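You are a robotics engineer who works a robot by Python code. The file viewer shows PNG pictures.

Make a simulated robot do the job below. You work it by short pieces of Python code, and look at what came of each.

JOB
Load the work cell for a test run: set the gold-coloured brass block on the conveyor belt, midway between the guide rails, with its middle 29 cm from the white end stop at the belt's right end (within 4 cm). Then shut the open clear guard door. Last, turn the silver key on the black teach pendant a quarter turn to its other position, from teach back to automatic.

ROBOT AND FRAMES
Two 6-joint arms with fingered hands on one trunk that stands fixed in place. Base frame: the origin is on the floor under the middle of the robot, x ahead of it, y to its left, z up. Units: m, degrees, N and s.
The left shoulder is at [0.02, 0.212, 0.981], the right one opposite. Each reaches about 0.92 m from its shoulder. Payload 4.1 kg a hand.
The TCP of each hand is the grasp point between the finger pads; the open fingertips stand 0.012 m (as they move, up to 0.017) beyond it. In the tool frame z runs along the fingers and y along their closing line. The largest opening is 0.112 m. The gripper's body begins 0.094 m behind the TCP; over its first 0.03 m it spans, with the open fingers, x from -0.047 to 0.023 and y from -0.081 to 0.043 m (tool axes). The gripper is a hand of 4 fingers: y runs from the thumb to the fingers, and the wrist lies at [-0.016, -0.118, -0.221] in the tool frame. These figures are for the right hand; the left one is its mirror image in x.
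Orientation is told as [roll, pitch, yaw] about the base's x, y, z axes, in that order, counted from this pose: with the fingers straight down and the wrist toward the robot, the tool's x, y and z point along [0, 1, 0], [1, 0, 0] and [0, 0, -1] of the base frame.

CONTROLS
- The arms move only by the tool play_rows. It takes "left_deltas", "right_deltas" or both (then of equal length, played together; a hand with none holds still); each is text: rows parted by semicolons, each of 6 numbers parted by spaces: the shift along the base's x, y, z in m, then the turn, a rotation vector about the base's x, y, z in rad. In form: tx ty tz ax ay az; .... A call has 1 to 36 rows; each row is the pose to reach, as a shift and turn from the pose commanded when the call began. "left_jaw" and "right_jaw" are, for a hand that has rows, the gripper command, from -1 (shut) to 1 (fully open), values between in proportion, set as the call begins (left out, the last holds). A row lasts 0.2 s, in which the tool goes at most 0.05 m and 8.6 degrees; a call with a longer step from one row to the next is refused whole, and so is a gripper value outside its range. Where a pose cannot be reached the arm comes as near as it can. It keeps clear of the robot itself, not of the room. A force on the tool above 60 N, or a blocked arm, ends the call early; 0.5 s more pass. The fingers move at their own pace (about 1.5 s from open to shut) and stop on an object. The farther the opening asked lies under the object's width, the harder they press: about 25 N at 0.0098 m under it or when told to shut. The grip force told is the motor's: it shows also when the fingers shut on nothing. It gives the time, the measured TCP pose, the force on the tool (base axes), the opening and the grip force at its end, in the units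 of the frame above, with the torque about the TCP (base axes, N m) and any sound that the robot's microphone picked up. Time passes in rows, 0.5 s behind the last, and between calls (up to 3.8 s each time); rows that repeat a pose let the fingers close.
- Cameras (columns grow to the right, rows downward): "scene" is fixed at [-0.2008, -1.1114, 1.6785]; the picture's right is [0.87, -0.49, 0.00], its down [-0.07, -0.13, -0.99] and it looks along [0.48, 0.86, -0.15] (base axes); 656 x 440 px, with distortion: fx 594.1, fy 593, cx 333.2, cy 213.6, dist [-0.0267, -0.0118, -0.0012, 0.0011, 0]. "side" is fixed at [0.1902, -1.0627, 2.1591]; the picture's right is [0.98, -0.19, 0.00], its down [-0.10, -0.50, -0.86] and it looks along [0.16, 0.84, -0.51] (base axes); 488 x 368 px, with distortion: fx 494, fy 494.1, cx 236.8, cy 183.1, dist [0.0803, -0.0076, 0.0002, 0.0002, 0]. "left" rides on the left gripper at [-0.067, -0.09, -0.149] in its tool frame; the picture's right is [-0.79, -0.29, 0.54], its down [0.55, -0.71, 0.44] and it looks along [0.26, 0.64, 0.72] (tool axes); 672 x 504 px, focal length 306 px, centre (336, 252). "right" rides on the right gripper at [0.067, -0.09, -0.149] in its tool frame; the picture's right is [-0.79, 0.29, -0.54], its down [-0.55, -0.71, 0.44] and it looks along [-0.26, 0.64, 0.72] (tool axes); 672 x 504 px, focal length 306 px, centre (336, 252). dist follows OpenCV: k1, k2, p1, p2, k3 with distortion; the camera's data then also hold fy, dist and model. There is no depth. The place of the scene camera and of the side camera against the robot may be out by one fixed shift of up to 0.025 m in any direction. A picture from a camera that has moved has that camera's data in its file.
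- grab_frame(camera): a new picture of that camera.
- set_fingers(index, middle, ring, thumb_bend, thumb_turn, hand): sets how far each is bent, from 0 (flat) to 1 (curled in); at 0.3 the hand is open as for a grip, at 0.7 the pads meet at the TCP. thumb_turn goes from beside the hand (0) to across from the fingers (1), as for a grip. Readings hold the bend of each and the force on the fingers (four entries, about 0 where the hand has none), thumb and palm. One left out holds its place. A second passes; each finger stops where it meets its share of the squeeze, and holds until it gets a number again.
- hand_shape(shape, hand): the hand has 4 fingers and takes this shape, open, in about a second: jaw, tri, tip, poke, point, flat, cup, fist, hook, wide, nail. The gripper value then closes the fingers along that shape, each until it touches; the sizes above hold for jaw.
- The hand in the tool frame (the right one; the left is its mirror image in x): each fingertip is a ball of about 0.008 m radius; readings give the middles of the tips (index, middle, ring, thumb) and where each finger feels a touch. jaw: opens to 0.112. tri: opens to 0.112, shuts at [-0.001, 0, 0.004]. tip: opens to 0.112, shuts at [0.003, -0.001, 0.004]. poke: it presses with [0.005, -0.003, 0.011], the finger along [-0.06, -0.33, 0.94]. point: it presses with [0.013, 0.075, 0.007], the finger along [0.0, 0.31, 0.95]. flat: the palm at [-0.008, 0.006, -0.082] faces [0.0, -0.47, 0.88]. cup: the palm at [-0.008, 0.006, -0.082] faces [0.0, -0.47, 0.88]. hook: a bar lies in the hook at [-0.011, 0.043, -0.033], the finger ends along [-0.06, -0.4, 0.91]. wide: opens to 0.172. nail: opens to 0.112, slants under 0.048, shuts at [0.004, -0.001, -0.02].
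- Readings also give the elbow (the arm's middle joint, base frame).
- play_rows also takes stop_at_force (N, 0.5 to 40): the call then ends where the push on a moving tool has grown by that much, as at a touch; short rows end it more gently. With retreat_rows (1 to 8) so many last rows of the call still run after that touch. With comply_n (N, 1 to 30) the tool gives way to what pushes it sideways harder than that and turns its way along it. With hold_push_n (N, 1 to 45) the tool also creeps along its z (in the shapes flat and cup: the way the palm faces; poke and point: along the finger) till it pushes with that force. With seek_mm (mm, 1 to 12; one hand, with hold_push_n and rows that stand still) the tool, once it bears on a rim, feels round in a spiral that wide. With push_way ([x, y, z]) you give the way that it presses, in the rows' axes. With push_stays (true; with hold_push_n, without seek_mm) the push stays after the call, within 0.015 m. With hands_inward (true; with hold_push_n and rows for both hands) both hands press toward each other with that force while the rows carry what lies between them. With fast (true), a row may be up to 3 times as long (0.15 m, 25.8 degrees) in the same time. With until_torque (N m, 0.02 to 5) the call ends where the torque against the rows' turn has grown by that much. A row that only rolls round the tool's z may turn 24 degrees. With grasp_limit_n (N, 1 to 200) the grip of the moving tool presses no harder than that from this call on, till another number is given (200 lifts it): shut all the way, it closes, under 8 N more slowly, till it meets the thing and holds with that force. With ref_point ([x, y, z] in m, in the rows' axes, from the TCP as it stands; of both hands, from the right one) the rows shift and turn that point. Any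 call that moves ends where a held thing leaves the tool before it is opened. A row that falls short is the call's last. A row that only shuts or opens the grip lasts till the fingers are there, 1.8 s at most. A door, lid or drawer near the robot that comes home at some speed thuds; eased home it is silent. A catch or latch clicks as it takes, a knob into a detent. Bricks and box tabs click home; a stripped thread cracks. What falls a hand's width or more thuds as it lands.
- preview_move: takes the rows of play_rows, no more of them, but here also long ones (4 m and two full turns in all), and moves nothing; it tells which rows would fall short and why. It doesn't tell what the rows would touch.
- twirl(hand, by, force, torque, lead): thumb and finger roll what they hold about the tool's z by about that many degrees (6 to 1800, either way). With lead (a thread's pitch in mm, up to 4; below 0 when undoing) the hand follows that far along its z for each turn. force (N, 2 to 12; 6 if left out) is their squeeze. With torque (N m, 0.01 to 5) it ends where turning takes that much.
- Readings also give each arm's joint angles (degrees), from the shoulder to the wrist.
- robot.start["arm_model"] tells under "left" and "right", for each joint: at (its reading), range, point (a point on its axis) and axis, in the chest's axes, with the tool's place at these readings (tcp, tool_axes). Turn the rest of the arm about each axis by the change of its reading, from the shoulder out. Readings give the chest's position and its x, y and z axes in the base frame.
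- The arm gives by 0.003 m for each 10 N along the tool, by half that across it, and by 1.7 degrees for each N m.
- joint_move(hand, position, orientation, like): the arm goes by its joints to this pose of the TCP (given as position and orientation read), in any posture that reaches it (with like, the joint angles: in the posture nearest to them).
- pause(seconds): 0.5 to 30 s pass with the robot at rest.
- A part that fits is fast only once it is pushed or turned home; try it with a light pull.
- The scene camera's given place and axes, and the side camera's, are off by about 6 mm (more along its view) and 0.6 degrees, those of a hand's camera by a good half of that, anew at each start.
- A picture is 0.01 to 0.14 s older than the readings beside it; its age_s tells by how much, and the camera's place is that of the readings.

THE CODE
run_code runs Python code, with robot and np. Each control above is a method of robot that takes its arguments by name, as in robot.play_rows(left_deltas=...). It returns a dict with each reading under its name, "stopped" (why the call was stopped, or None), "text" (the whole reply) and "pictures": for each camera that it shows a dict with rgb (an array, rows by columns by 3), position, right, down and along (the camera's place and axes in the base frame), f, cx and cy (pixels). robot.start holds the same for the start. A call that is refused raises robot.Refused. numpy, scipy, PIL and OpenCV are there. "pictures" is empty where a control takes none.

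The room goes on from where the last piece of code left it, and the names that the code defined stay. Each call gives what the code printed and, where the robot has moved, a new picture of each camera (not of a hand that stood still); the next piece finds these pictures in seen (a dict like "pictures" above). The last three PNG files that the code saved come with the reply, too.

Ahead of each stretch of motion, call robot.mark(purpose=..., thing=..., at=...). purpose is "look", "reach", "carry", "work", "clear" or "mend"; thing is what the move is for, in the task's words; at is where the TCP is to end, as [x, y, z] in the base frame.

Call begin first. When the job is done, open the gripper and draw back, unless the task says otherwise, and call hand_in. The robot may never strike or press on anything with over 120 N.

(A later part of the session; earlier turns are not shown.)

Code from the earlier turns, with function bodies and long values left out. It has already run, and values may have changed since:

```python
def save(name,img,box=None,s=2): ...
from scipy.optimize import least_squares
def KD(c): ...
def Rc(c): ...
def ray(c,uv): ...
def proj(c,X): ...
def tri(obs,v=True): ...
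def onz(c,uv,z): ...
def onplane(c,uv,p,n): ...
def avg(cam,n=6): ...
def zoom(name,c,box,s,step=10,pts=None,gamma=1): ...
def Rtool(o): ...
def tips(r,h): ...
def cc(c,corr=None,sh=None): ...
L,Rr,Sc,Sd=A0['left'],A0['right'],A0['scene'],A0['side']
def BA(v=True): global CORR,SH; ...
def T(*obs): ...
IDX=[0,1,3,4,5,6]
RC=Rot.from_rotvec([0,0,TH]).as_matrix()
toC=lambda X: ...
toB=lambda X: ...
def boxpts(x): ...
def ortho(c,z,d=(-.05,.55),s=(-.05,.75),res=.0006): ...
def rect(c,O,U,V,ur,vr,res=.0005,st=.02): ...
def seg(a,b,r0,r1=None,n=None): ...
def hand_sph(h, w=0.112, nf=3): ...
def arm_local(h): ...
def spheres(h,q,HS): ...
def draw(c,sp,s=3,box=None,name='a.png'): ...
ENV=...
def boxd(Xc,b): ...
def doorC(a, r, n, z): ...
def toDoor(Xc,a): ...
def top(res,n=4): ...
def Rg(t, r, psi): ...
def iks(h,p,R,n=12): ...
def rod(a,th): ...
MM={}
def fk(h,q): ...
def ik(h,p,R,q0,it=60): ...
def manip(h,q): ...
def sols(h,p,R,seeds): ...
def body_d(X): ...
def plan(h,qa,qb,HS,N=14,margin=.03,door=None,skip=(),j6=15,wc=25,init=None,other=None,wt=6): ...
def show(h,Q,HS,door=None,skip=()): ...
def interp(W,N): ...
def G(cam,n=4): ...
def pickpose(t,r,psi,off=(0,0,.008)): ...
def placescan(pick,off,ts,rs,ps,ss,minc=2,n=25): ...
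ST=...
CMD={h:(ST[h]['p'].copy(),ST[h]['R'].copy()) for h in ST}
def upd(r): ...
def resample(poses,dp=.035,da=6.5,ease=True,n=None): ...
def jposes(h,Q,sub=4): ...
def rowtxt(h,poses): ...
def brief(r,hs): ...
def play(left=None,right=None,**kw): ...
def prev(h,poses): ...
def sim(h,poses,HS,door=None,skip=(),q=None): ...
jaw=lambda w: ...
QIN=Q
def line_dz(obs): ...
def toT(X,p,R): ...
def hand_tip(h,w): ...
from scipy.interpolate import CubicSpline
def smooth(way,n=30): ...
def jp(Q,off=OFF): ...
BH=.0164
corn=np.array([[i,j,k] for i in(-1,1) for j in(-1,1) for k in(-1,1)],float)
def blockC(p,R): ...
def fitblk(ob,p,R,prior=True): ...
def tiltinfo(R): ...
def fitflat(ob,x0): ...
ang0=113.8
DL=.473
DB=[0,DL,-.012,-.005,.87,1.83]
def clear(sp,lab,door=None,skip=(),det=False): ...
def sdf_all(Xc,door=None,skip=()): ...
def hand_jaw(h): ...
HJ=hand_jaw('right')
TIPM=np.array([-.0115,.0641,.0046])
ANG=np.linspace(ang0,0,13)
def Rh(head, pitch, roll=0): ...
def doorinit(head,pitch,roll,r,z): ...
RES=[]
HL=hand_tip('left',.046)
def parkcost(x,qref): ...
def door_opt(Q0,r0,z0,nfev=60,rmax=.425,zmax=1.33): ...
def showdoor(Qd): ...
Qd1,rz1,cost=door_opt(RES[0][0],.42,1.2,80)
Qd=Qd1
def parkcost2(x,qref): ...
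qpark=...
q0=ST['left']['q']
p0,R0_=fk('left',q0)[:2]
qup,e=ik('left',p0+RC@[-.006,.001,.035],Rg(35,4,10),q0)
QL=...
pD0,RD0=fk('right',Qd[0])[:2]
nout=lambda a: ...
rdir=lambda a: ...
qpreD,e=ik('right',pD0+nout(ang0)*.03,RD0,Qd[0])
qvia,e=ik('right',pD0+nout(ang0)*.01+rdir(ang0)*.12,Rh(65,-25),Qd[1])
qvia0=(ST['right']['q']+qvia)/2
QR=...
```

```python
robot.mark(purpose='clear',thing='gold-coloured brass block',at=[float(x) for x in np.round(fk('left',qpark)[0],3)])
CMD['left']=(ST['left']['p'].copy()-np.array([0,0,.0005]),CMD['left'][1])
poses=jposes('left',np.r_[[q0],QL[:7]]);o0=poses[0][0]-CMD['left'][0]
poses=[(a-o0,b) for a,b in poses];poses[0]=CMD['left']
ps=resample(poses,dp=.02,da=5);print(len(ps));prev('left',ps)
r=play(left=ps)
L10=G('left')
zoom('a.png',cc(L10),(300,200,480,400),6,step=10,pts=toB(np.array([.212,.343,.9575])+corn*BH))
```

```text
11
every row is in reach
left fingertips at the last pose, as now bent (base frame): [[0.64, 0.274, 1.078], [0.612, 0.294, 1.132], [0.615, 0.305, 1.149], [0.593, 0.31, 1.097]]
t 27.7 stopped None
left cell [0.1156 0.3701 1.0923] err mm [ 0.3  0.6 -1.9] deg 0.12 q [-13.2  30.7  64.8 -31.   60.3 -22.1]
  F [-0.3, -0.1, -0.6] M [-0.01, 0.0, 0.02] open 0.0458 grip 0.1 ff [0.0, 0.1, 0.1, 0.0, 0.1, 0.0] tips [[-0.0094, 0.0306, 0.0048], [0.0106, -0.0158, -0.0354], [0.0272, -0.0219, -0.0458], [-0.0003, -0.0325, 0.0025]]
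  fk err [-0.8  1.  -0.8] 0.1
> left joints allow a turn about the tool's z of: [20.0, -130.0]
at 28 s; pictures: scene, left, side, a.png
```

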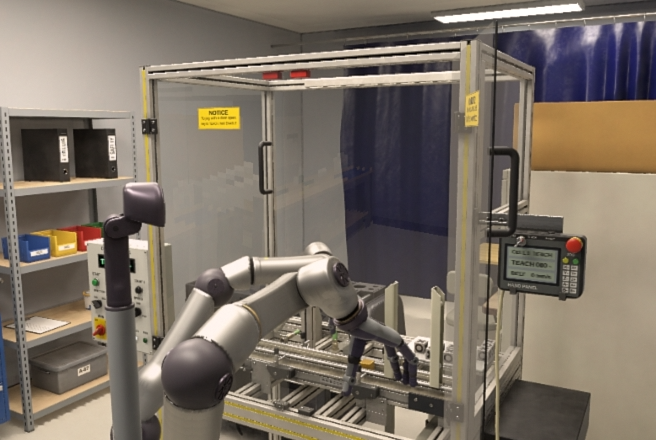

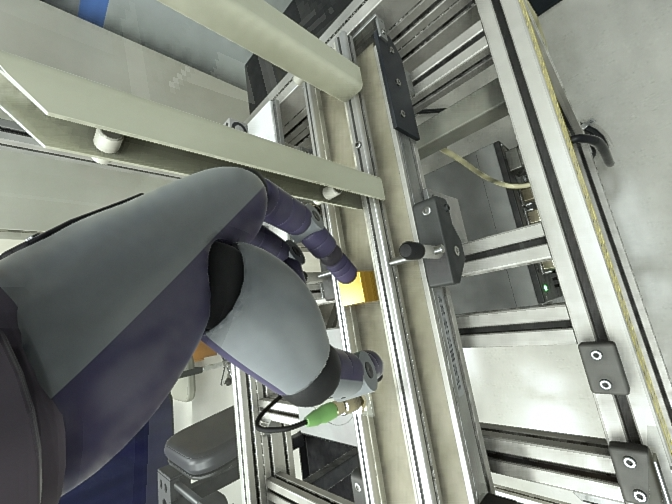

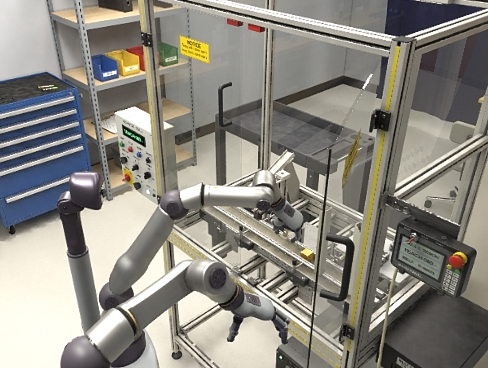

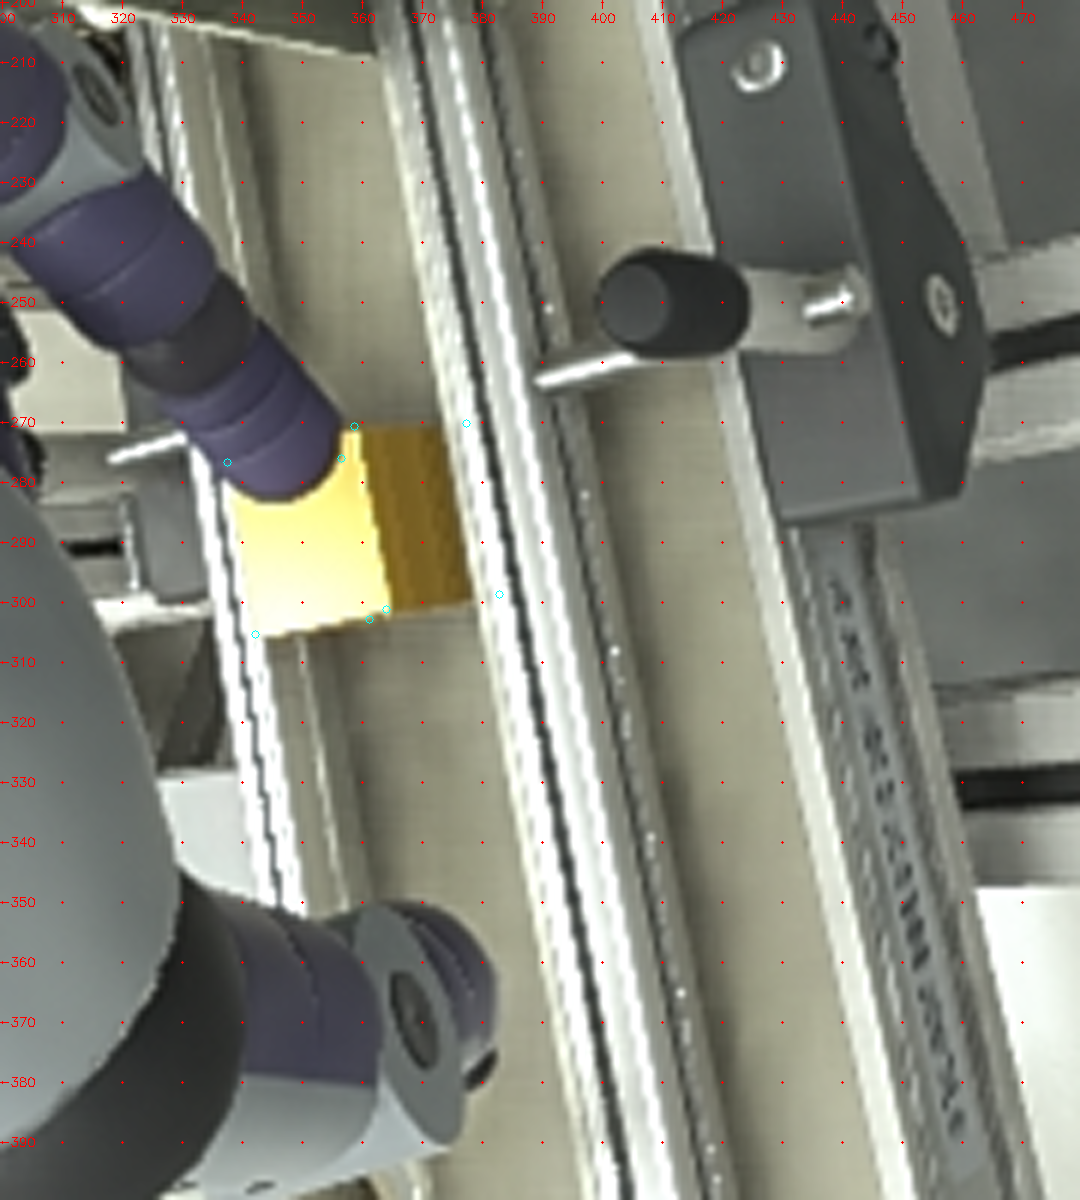

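```python
def toposes(h,Q):
    poses=jposes(h,Q);poses[0]=CMD[h];return poses
pl_=toposes('left',QL[6:]);pr_=toposes('right',QR)
n=max(len(resample(pl_,dp=.032,da=6)),len(resample(pr_,dp=.032,da=6.5)));print(n)
psl=resample(pl_,dp=.032,da=6,n=n);psr=resample(pr_,dp=.032,da=6.5,n=n)
print(robot.preview_move(left_deltas=rowtxt('left',psl),right_deltas=rowtxt('right',psr))['text'])
robot.mark(purpose='reach',thing='clear guard door',at=[float(x) for x in np.round(psr[-1][0],3)])
r=play(left=psl,right=psr)
R1=G('right');Sd11=G('side');Sc11=G('scene')
zoom('a.png',cc(R1),(0,0,672,504),2.2,step=40,pts=[toB(doorC(ang0,DL,-.008,z)) for z in np.arange(1.1,1.7,.05)])
```

```text
22
every row is in reach
left fingertips at the last pose, as now bent (base frame): [[0.27, 0.352, 1.144], [0.245, 0.379, 1.196], [0.248, 0.395, 1.209], [0.217, 0.378, 1.164]]
right fingertips at the last pose, as now bent (base frame): [[0.508, -0.429, 1.341], [0.506, -0.429, 1.318], [0.502, -0.434, 1.296], [0.381, -0.419, 1.349]]
t 32.6 stopped None
left cell [-0.16    0.6317  1.1575] err mm [ 0.1 -0.8 -1.7] deg 0.27 q [-11.9 -20.6 102.1 -18.8  81.7 -10.6]
  F [0.9, 0.2, -0.4] M [0.0, 0.01, 0.0] open 0.0458 grip 0.0 ff [0.0, 0.0, 0.1, 0.1, 0.0, 0.0] tips [[-0.0094, 0.0306, 0.0048], [0.0106, -0.0158, -0.0354], [0.0272, -0.0219, -0.0458], [-0.0003, -0.0325, 0.0025]]
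  fk err [-1.3  0.8 -0.3] 0.17
right cell [-0.419  -0.1474  1.3394] err mm [-1.  -1.6  0.6] deg 0.47 q [41.  18.2 36.  70.4 98.1 26.8]
  F [-0.1, -0.1, 0.4] M [-0.03, -0.01, 0.01] open 0.1113 grip 0.0 ff [0.0, 0.0, 0.1, 0.1, 0.0, 0.1] tips [[0.0118, 0.0632, 0.0037], [-0.0115, 0.0641, 0.0046], [-0.0339, 0.0636, -0.0004], [0.0, -0.0649, 0.0022]]
  fk err [0.  3.  1.7] 0.18
> left joints allow a turn about the tool's z of: [70.0, -100.0]
> right joints allow a turn about the tool's z of: [20.0, -90.0]
at 33 s; pictures: scene, right, left, side, a.png
```

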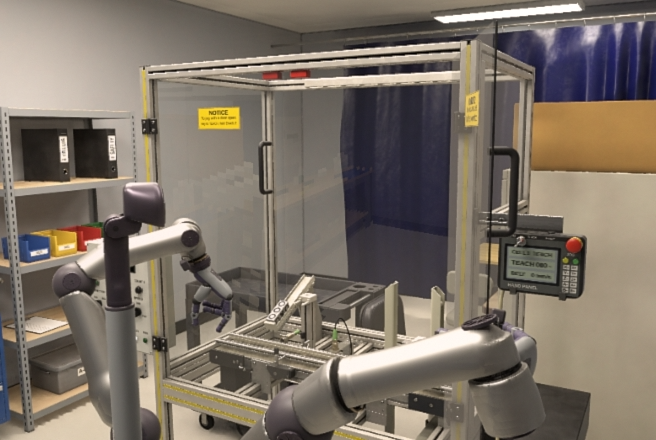

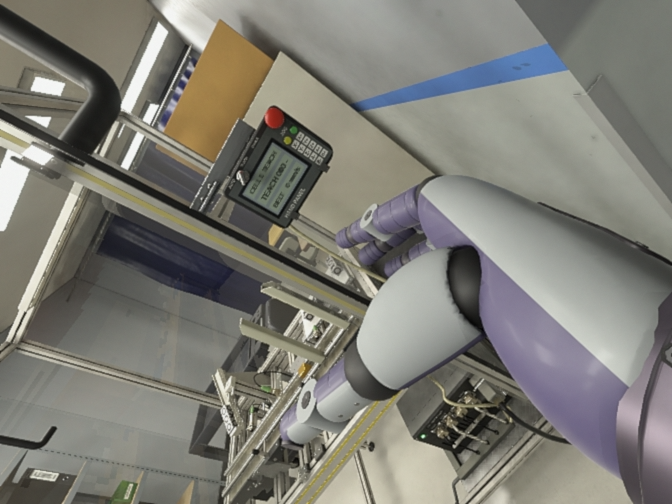

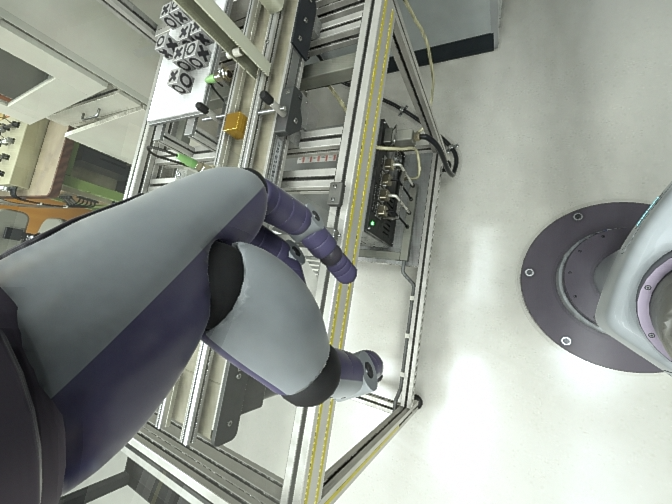

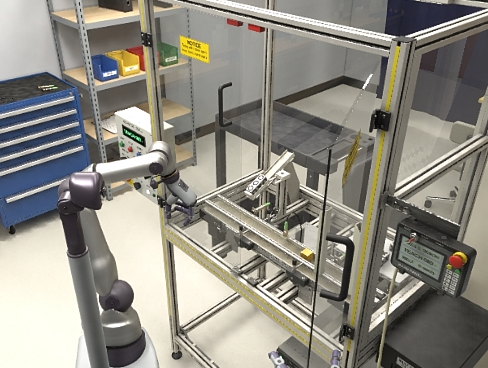

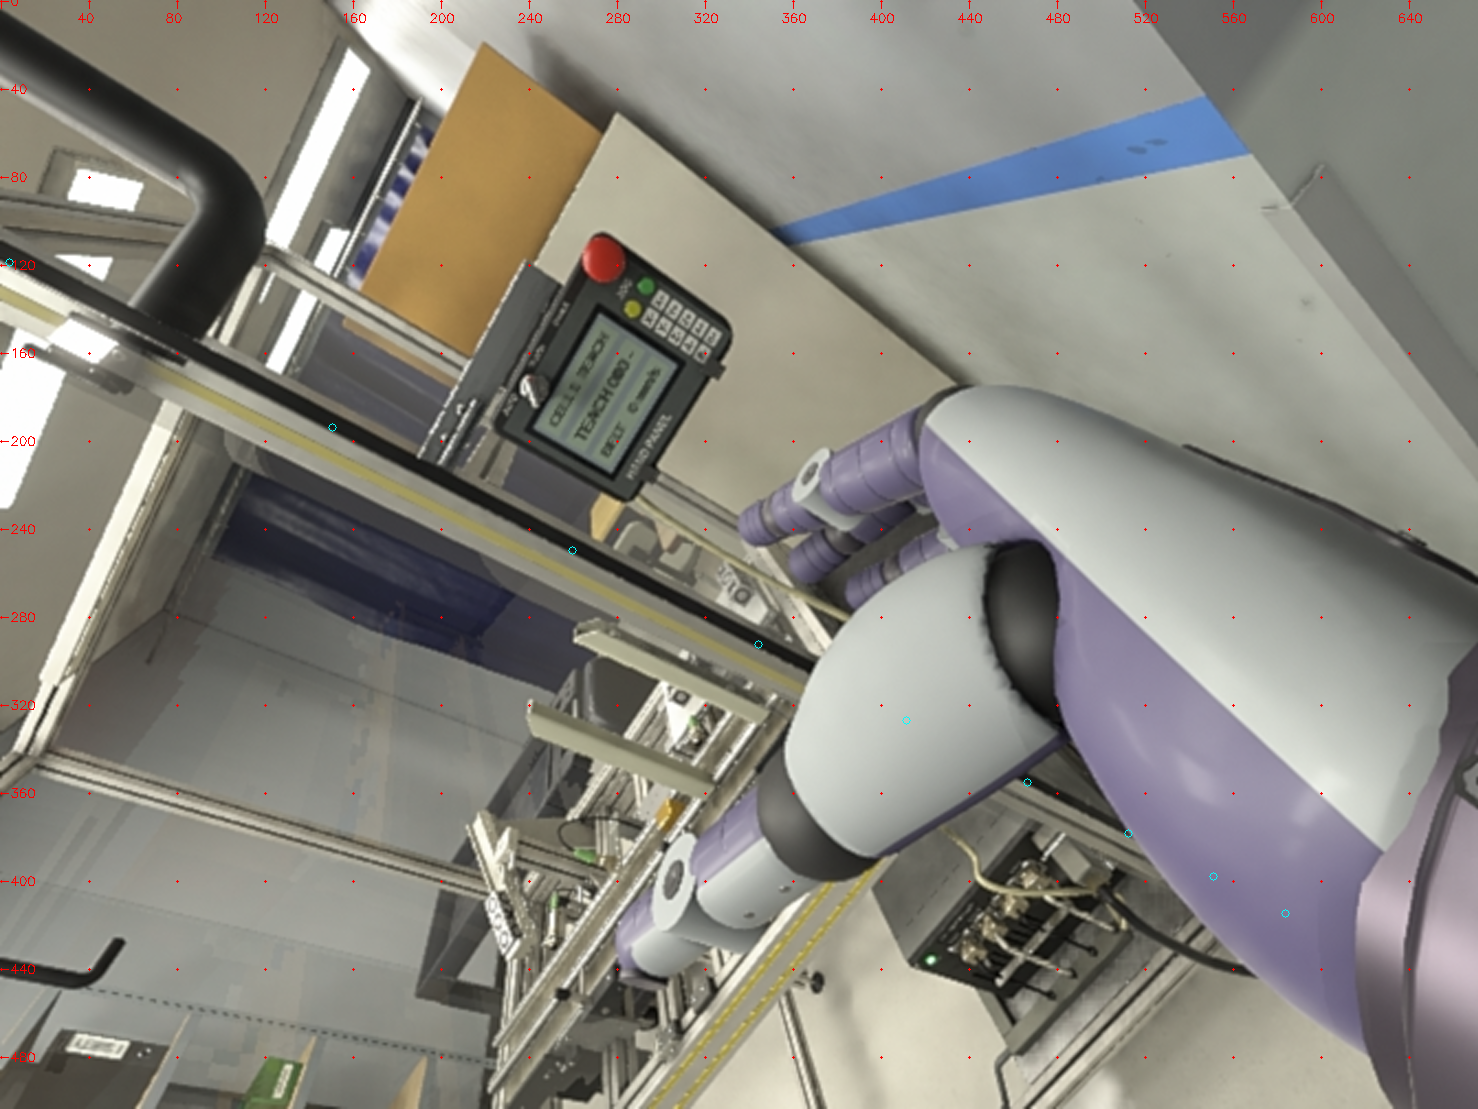

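```python
csd=CubicSpline(ANG[::-1],Qd[::-1],bc_type='natural')
TIPS=np.array([[0.0118,0.0632,0.0037],[-0.0115,0.0641,0.0046],[-0.0339,0.0636,-0.0004]])
def dpose(a,gap=0):
    p,R=fk('right',csd(np.clip(a,0,ang0)))[:2]
    c=toDoor(toC(p+TIPS@R.T),a)
    p=p+nout(a)*(.003+gap-c[:,1].min())+rdir(a)*(rz1[0]-c[1,0])+np.array([0,0,rz1[1]-c[1,2]])
    return p,R
pre=[dpose(ang0,g) for g in(.024,.014,.006,.001)]
v=np.r_[.35,.55,.8,np.ones(23),.85,.7,.55,.4,.3,.2];A_=ang0-(ang0-6)*np.cumsum(v)/v.sum();print(np.round(A_,1))
psd=pre+[dpose(a) for a in A_];print(len(psd))
q=ST['right']['q'];LS=spheres('left',ST['left']['q'],HL)[0]
for (p,R),a in zip(psd,np.r_[[ang0]*4,A_]):
    q,e=ik('right',p,R,q);sp,lab=spheres('right',q,HJ);nt=[l not in('tip','distal') for l in lab]
    dl=(np.linalg.norm(sp[:,None,:3]-LS[None,:,:3],axis=2)-LS[None,:,3]-sp[:,None,3]).min()
    print(round(a),np.round(q).astype(int)[IDX],round(manip('right',q)[0],3),top(clear(sp[nt],[l for l,k in zip(lab,nt) if k],a),2),round(1000*(body_d(sp[5:,:3])-sp[5:,3]).min()),round(dl*1000))
prev('right',psd)
zoom('a.png',R1,(215,130,285,215),14,step=10)
```

```text
[112.4 110.3 107.2 103.3  99.4  95.5  91.6  87.7  83.8  79.9  76.1  72.2  68.3  64.4  60.5  56.6  52.7  48.8  44.9  41.   37.1  33.2  29.4  25.5  21.6  17.7
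  14.4  11.6   9.5   7.9   6.8   6. ]
36
114 [41 17 38 70 98 26] 0.052 [('Rdoor', 35, 'finger'), ('handle', 140, 'finger')] 306 314
114 [41 15 42 70 98 24] 0.057 [('Rdoor', 25, 'finger'), ('handle', 140, 'finger')] 298 314
114 [42 13 45 70 97 23] 0.061 [('Rdoor', 17, 'finger'), ('handle', 140, 'finger')] 291 314
114 [42 12 47 70 97 22] 0.063 [('Rdoor', 12, 'finger'), ('handle', 140, 'finger')] 288 314
112 [41 10 49 68 97 23] 0.065 [('Rdoor', 12, 'finger'), ('handle', 139, 'finger')] 280 314
110 [40  7 51 65 97 25] 0.067 [('Rdoor', 14, 'finger'), ('handle', 137, 'finger')] 268 314
107 [38  3 54 61 96 27] 0.071 [('Rdoor', 16, 'finger'), ('handle', 133, 'finger')] 251 314
103 [34 -2 59 55 95 30] 0.075 [('Rdoor', 17, 'finger'), ('handle', 128, 'thumb')] 232 314
99 [30 -6 63 51 93 33] 0.079 [('Rdoor', 19, 'finger'), ('handle', 121, 'thumb')] 216 314
96 [ 26 -10  67  47  91  36] 0.078 [('Rdoor', 21, 'finger'), ('handle', 117, 'thumb')] 204 314
92 [ 21 -14  71  43  89  40] 0.069 [('Rdoor', 23, 'finger'), ('handle', 114, 'thumb')] 198 314
88 [ 15 -17  75  40  87  43] 0.06 [('Rdoor', 25, 'finger'), ('handle', 111, 'thumb')] 197 314
84 [  8 -20  78  37  84  48] 0.053 [('Rdoor', 27, 'finger'), ('handle', 108, 'thumb')] 201 314
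80 [  1 -22  82  35  82  52] 0.048 [('Rdoor', 30, 'finger'), ('handle', 105, 'thumb')] 210 314
76 [ -6 -23  85  33  79  57] 0.045 [('Rdoor', 31, 'thumb'), ('handle', 103, 'cam')] 219 314
72 [-13 -24  88  31  75  62] 0.043 [('Rdoor', 32, 'thumb'), ('handle', 102, 'cam')] 201 314
68 [-20 -24  90  29  72  68] 0.042 [('Rdoor', 32, 'thumb'), ('handle', 100, 'thumb')] 184 314
64 [-26 -24  92  27  68  74] 0.042 [('Rdoor', 34, 'thumb'), ('handle', 98, 'thumb')] 169 314
60 [-33 -23  94  25  64  79] 0.043 [('Rdoor', 34, 'thumb'), ('handle', 95, 'thumb')] 156 314
57 [-39 -22  96  22  59  85] 0.043 [('Rdoor', 36, 'finger'), ('handle', 92, 'thumb')] 146 314
53 [-44 -20  98  19  55  91] 0.043 [('Rdoor', 36, 'finger'), ('handle', 89, 'thumb')] 139 314
49 [-49 -18  99  15  50  97] 0.043 [('Rdoor', 36, 'finger'), ('handle', 87, 'thumb')] 137 299
45 [-54 -16 100  11  46 103] 0.043 [('Rdoor', 35, 'finger'), ('handle', 85, 'thumb')] 129 272
41 [-57 -13 101   6  42 109] 0.042 [('Rdoor', 35, 'finger'), ('handle', 85, 'thumb')] 109 244
37 [-60 -10 101   1  38 114] 0.042 [('Rdoor', 34, 'finger'), ('handle', 85, 'thumb')] 92 216
33 [-63  -7 101  -6  35 120] 0.04 [('Rdoor', 34, 'finger'), ('handle', 88, 'thumb')] 79 189
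29 [-65  -3 101 -13  32 125] 0.039 [('Rdoor', 33, 'finger'), ('handle', 91, 'thumb')] 71 162
25 [-66   1 100 -20  31 130] 0.038 [('Rdoor', 32, 'finger'), ('handle', 95, 'thumb')] 69 137
22 [-67   5  98 -28  30 134] 0.037 [('Rdoor', 31, 'finger'), ('handle', 100, 'thumb')] 73 114
18 [-68  10  96 -37  30 138] 0.036 [('Rdoor', 31, 'finger'), ('handle', 104, 'thumb')] 76 97
14 [-68  13  94 -44  31 141] 0.036 [('Rdoor', 30, 'finger'), ('handle', 109, 'thumb')] 80 88
12 [-68  17  93 -51  32 144] 0.036 [('Rdoor', 30, 'finger'), ('handle', 112, 'thumb')] 83 86
10 [-68  19  91 -56  33 146] 0.036 [('Rdoor', 30, 'finger'), ('handle', 114, 'thumb')] 82 89
8 [-68  21  90 -59  33 147] 0.036 [('Rdoor', 30, 'finger'), ('Ldoor', 111, 'finger')] 82 92
7 [-68  22  89 -62  34 148] 0.036 [('Rdoor', 30, 'finger'), ('Ldoor', 103, 'finger')] 81 91
6 [-68  23  89 -64  34 149] 0.036 [('Rdoor', 30, 'finger'), ('Ldoor', 98, 'finger')] 80 90
every row is in reach
right fingertips at the last pose, as now bent (base frame): [[0.449, 0.26, 1.34], [0.444, 0.253, 1.319], [0.438, 0.243, 1.299], [0.324, 0.286, 1.351]]
at 33 s; pictures: scene, side, a.png
```

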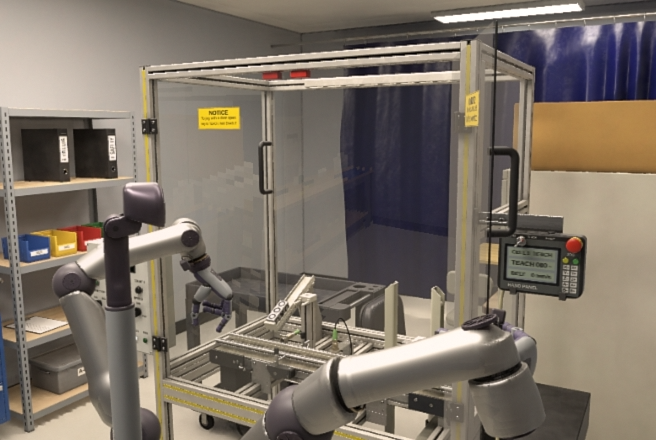

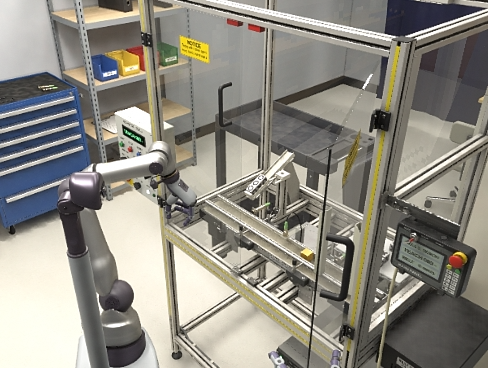

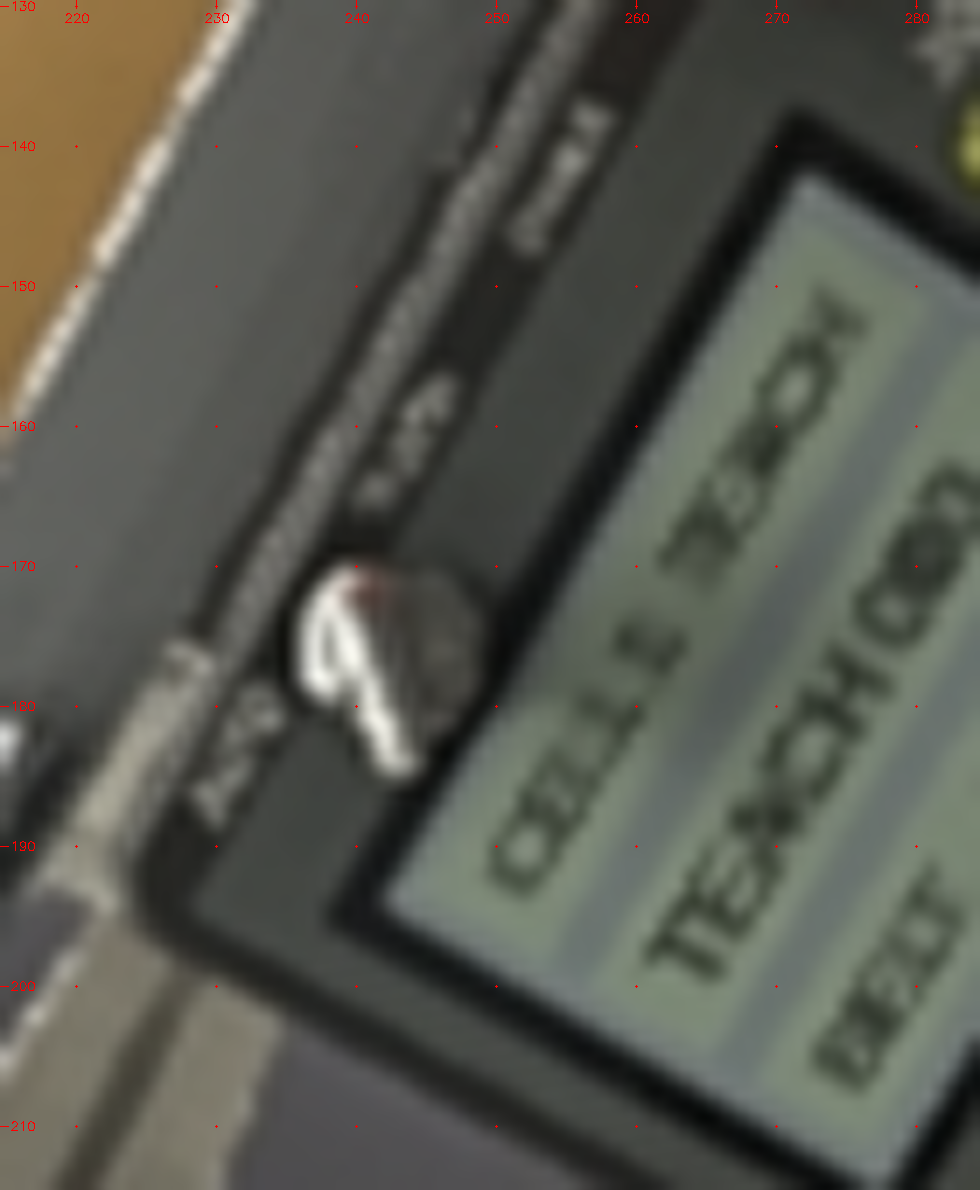

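```python
robot.mark(purpose='work',thing='clear guard door',at=[float(x) for x in np.round(dpose(0)[0],3)])
r=play(right=psd)
print('tips in door frame',toDoor(toC(tips(r,'right')),6))
R2=G('right');Sd12=G('side');Sc12=G('scene')
save('a.png',Sd12['rgb'],s=3)
```

```text
t 40.1 stopped None
right cell [-0.0949  0.4729  1.3384] err mm [ 0.5  0.5 -2.4] deg 0.27 q [-67.7  23.9  87.7 -62.6  34.4 147.9]
  F [1.0, 1.1, 0.0] M [0.02, -0.01, 0.01] open 0.1114 grip 0.1 ff [0.0, 0.0, 0.0, 0.0, 0.0, 0.0] tips [[0.0118, 0.0632, 0.0037], [-0.0115, 0.0641, 0.0046], [-0.0339, 0.0636, -0.0004], [0.0, -0.0649, 0.0022]]
  fk err [0.2 2.2 3.2] 0.13
> right joints allow a turn about the tool's z of: [40.0, -10.0]
tips in door frame [[0.4168 0.0022 1.3373]
 [0.415  0.0094 1.3152]
 [0.4107 0.0214 1.2961]
 [0.5156 0.0838 1.3488]]
at 40 s; pictures: scene, right, side, a.png
```

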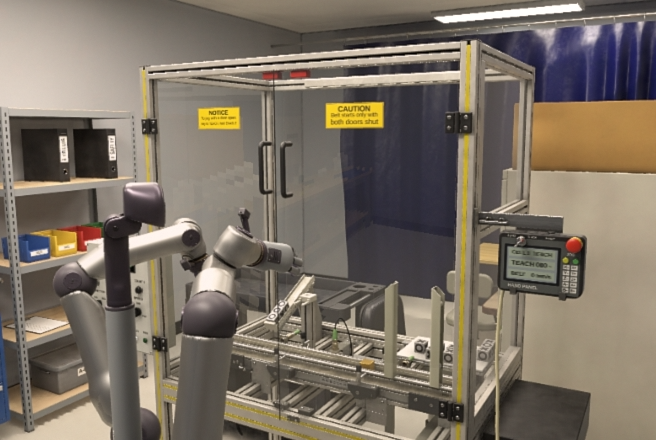

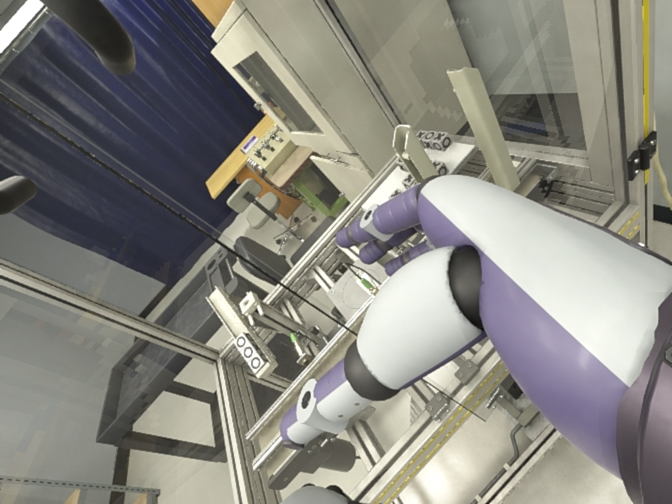

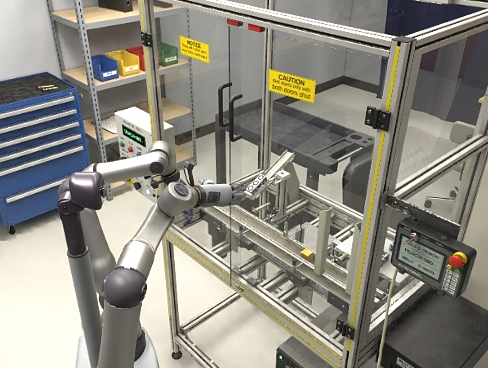

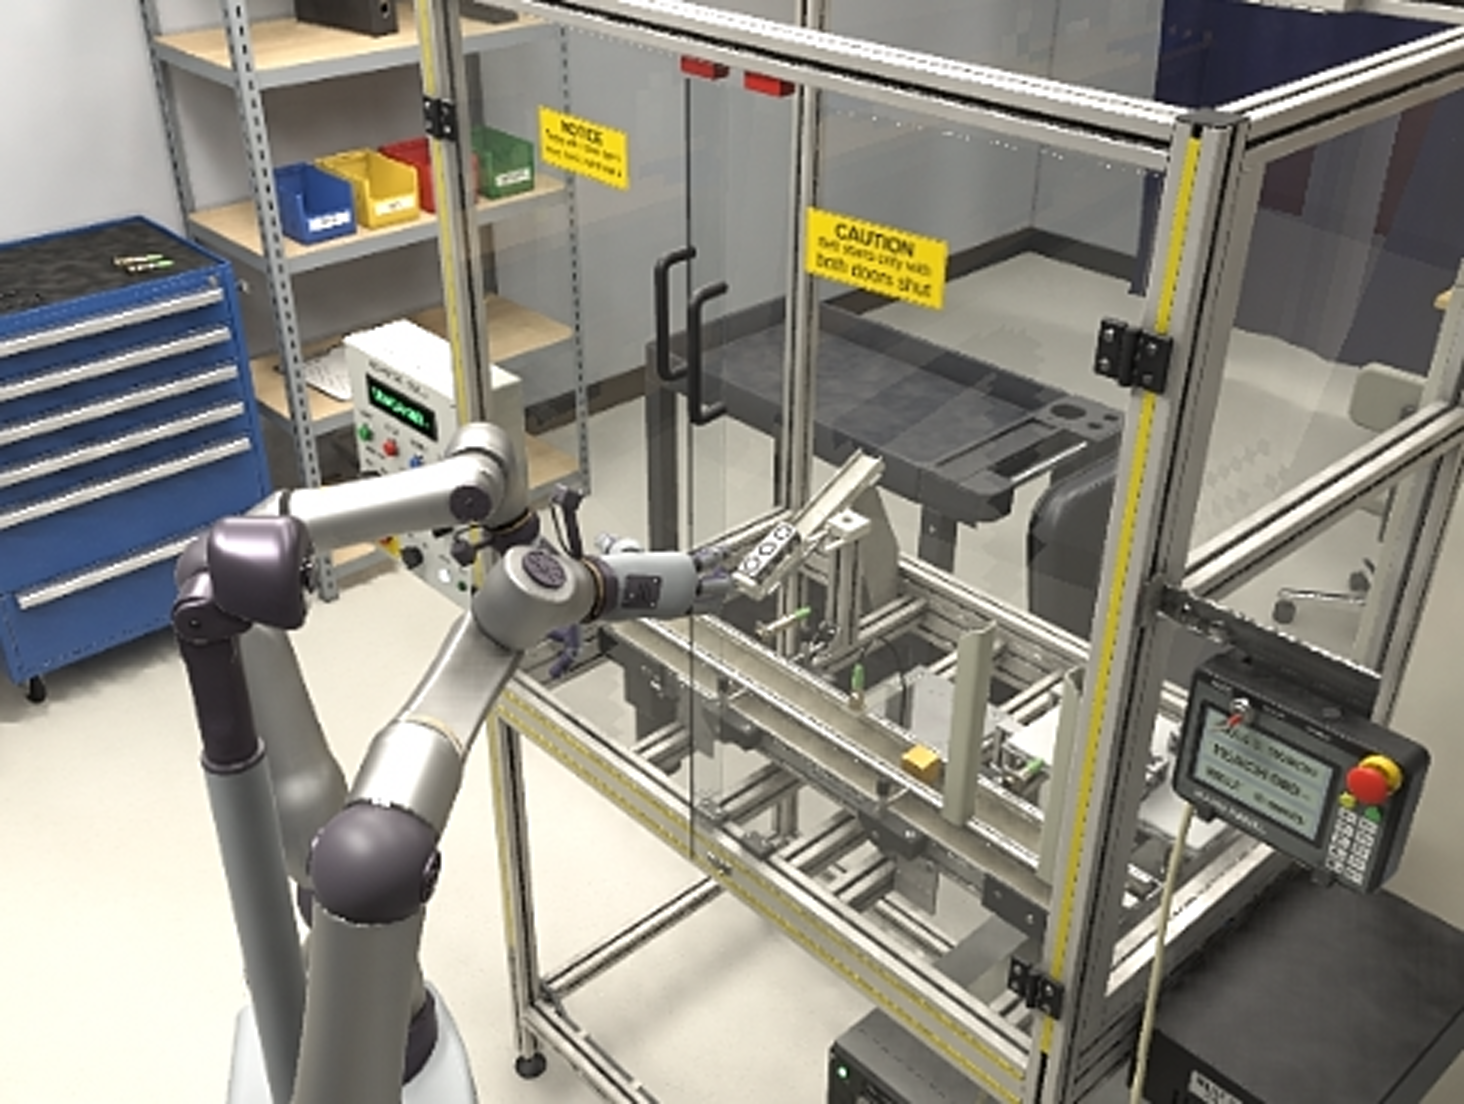

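```python
pz,Rz=dpose(0)
ps=[dpose(a) for a in np.linspace(6,0,10)[1:]]+[(pz+RC[:,0]*x,Rz) for x in(.003,.006,.009,.012)]
prev('right',ps)
r=play(right=ps,stop_at_force=7)
print('tips in door frame',toDoor(toC(tips(r,'right')),0))
R3=G('right');Sd13=G('side');Sc13=G('scene')
zoom('a.png',Sd13,(190,0,290,150),8);zoom('b.png',Sc13,(240,55,330,215),8)
```

```text
every row is in reach
right fingertips at the last pose, as now bent (base frame): [[0.492, 0.295, 1.34], [0.49, 0.286, 1.319], [0.486, 0.275, 1.299], [0.369, 0.329, 1.33]]
t 43.2 stopped stopped in row 12 (right hand): the force on the tool changed by as much as was asked; the commanded pose now lies on the row's line, as far along as the tool got
right cell [-0.0459  0.4804  1.3322] err mm [-6.9 -5.4  1.9] deg 0.27 q [-66.2  31.5  82.6 -76.7  36.8 152.6]
  F [-2.0, -1.5, 0.0] M [0.0, -0.02, -0.06] open 0.1114 grip 0.0 ff [2.1, 0.0, 0.0, 0.1, 0.1, 0.0] tips [[0.0118, 0.0632, 0.0037], [-0.0115, 0.0641, 0.0046], [-0.0339, 0.0636, -0.0004], [0.0, -0.0649, 0.0022]]
  fk err [0.5 1.5 0.7] 0.05
> right_touch: [[0.0162, 0.0695, 0.008], -, -, -]
> right joints allow a turn about the tool's z of: [30.0, -20.0]
> heard: click
> stopped in row 12 (right hand): the force on the tool changed by as much as was asked; the commanded pose now lies on the row's line, as far along as the tool got
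tips in door frame [[ 0.4193 -0.0001  1.3418]
 [ 0.4137  0.0054  1.3198]
 [ 0.4059  0.0157  1.3009]
 [ 0.515   0.0854  1.3314]]
at 43 s; pictures: scene, right, side, a.png, b.png
```

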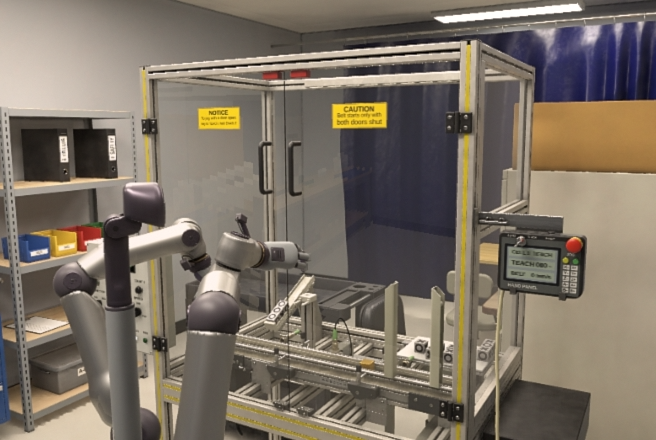

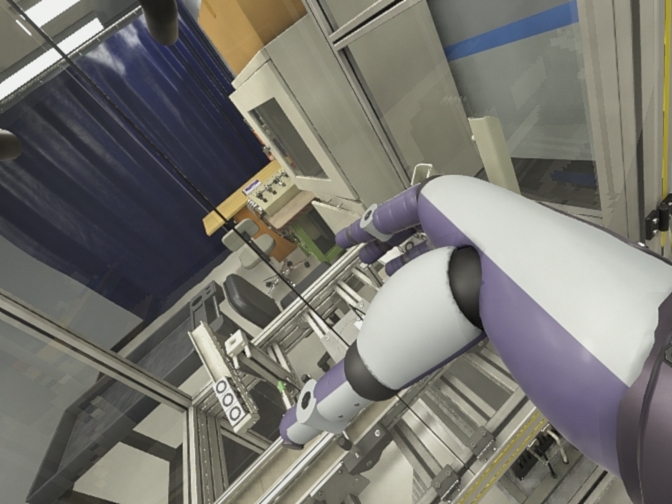

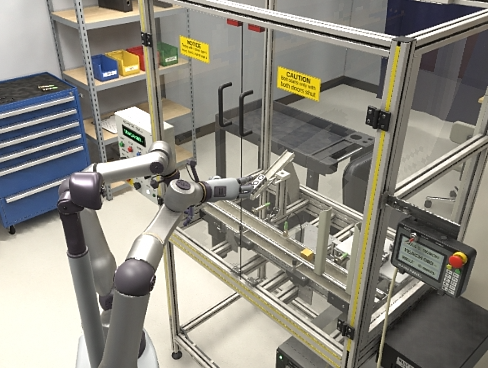

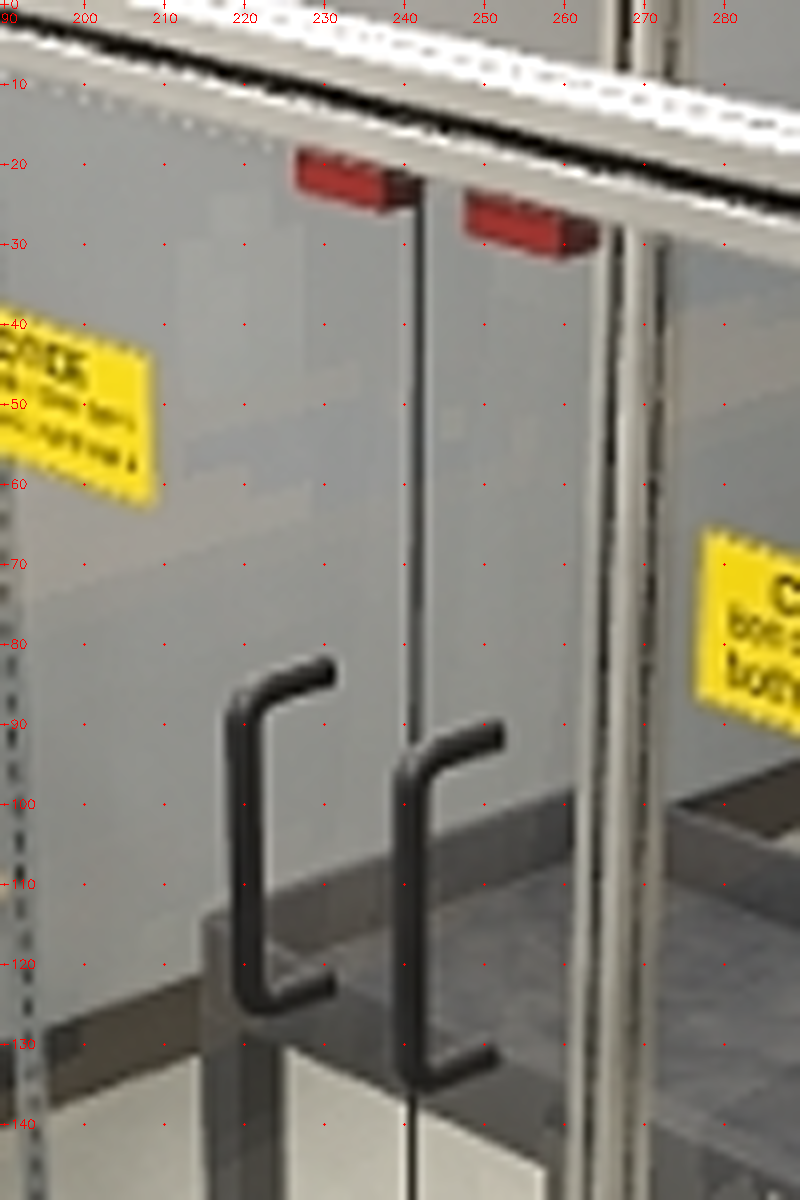

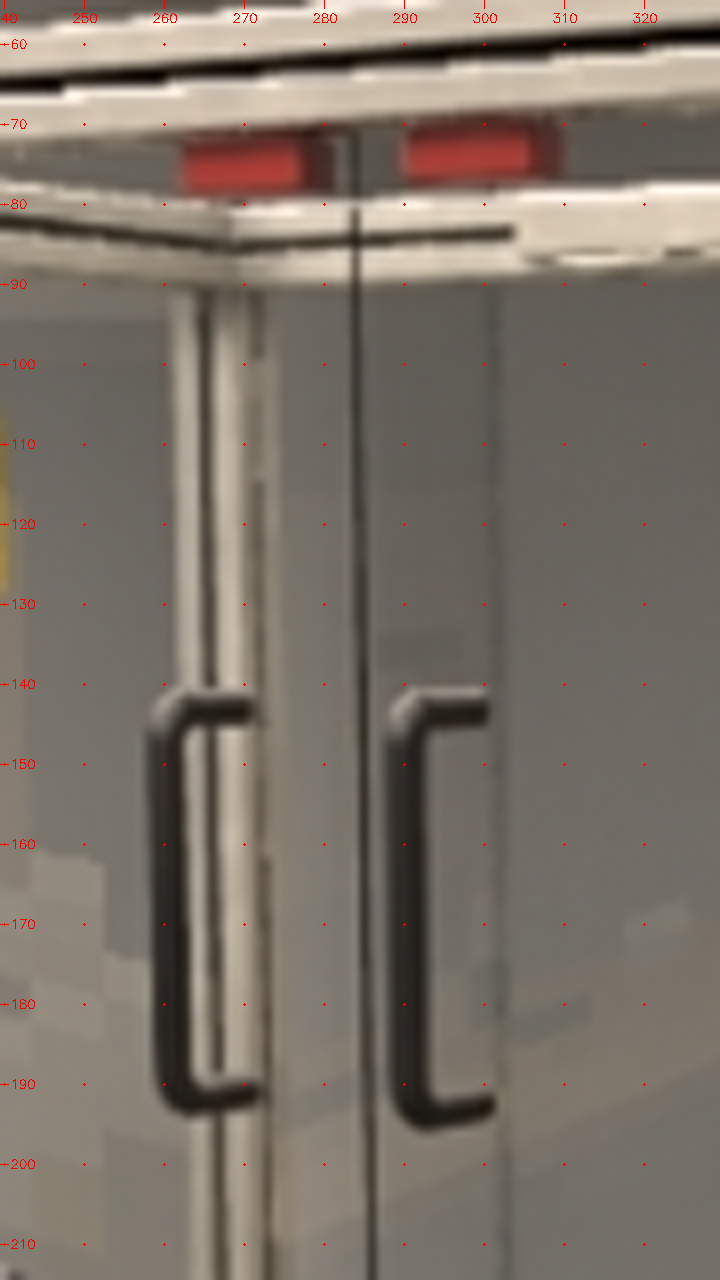

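```python
print('handles',toC(T((Sc13,(300.3,143.3)),(Sd13,(252,91.3)))),toC(T((Sc13,(271,143)),(Sd13,(231,83.5)))))
zoom('a.png',R1,(215,95,345,235),9,step=10)
zoom('b.png',avg('scene',10),(500,225,545,260),26,step=5)
zoom('c.png',avg('side',10),(395,220,435,255),26,step=5)
```

```text
[0.4917 0.3021 1.628 ] res [-0.3 -0.2  0.3  0.2]
[0.4424 0.3812 1.6276] res [-0.2 -0.2  0.3  0.2]
handles [0.0129 0.4439 1.628 ] [0.0135 0.5371 1.6276]
at 43 s; pictures: a.png, b.png, c.png
```

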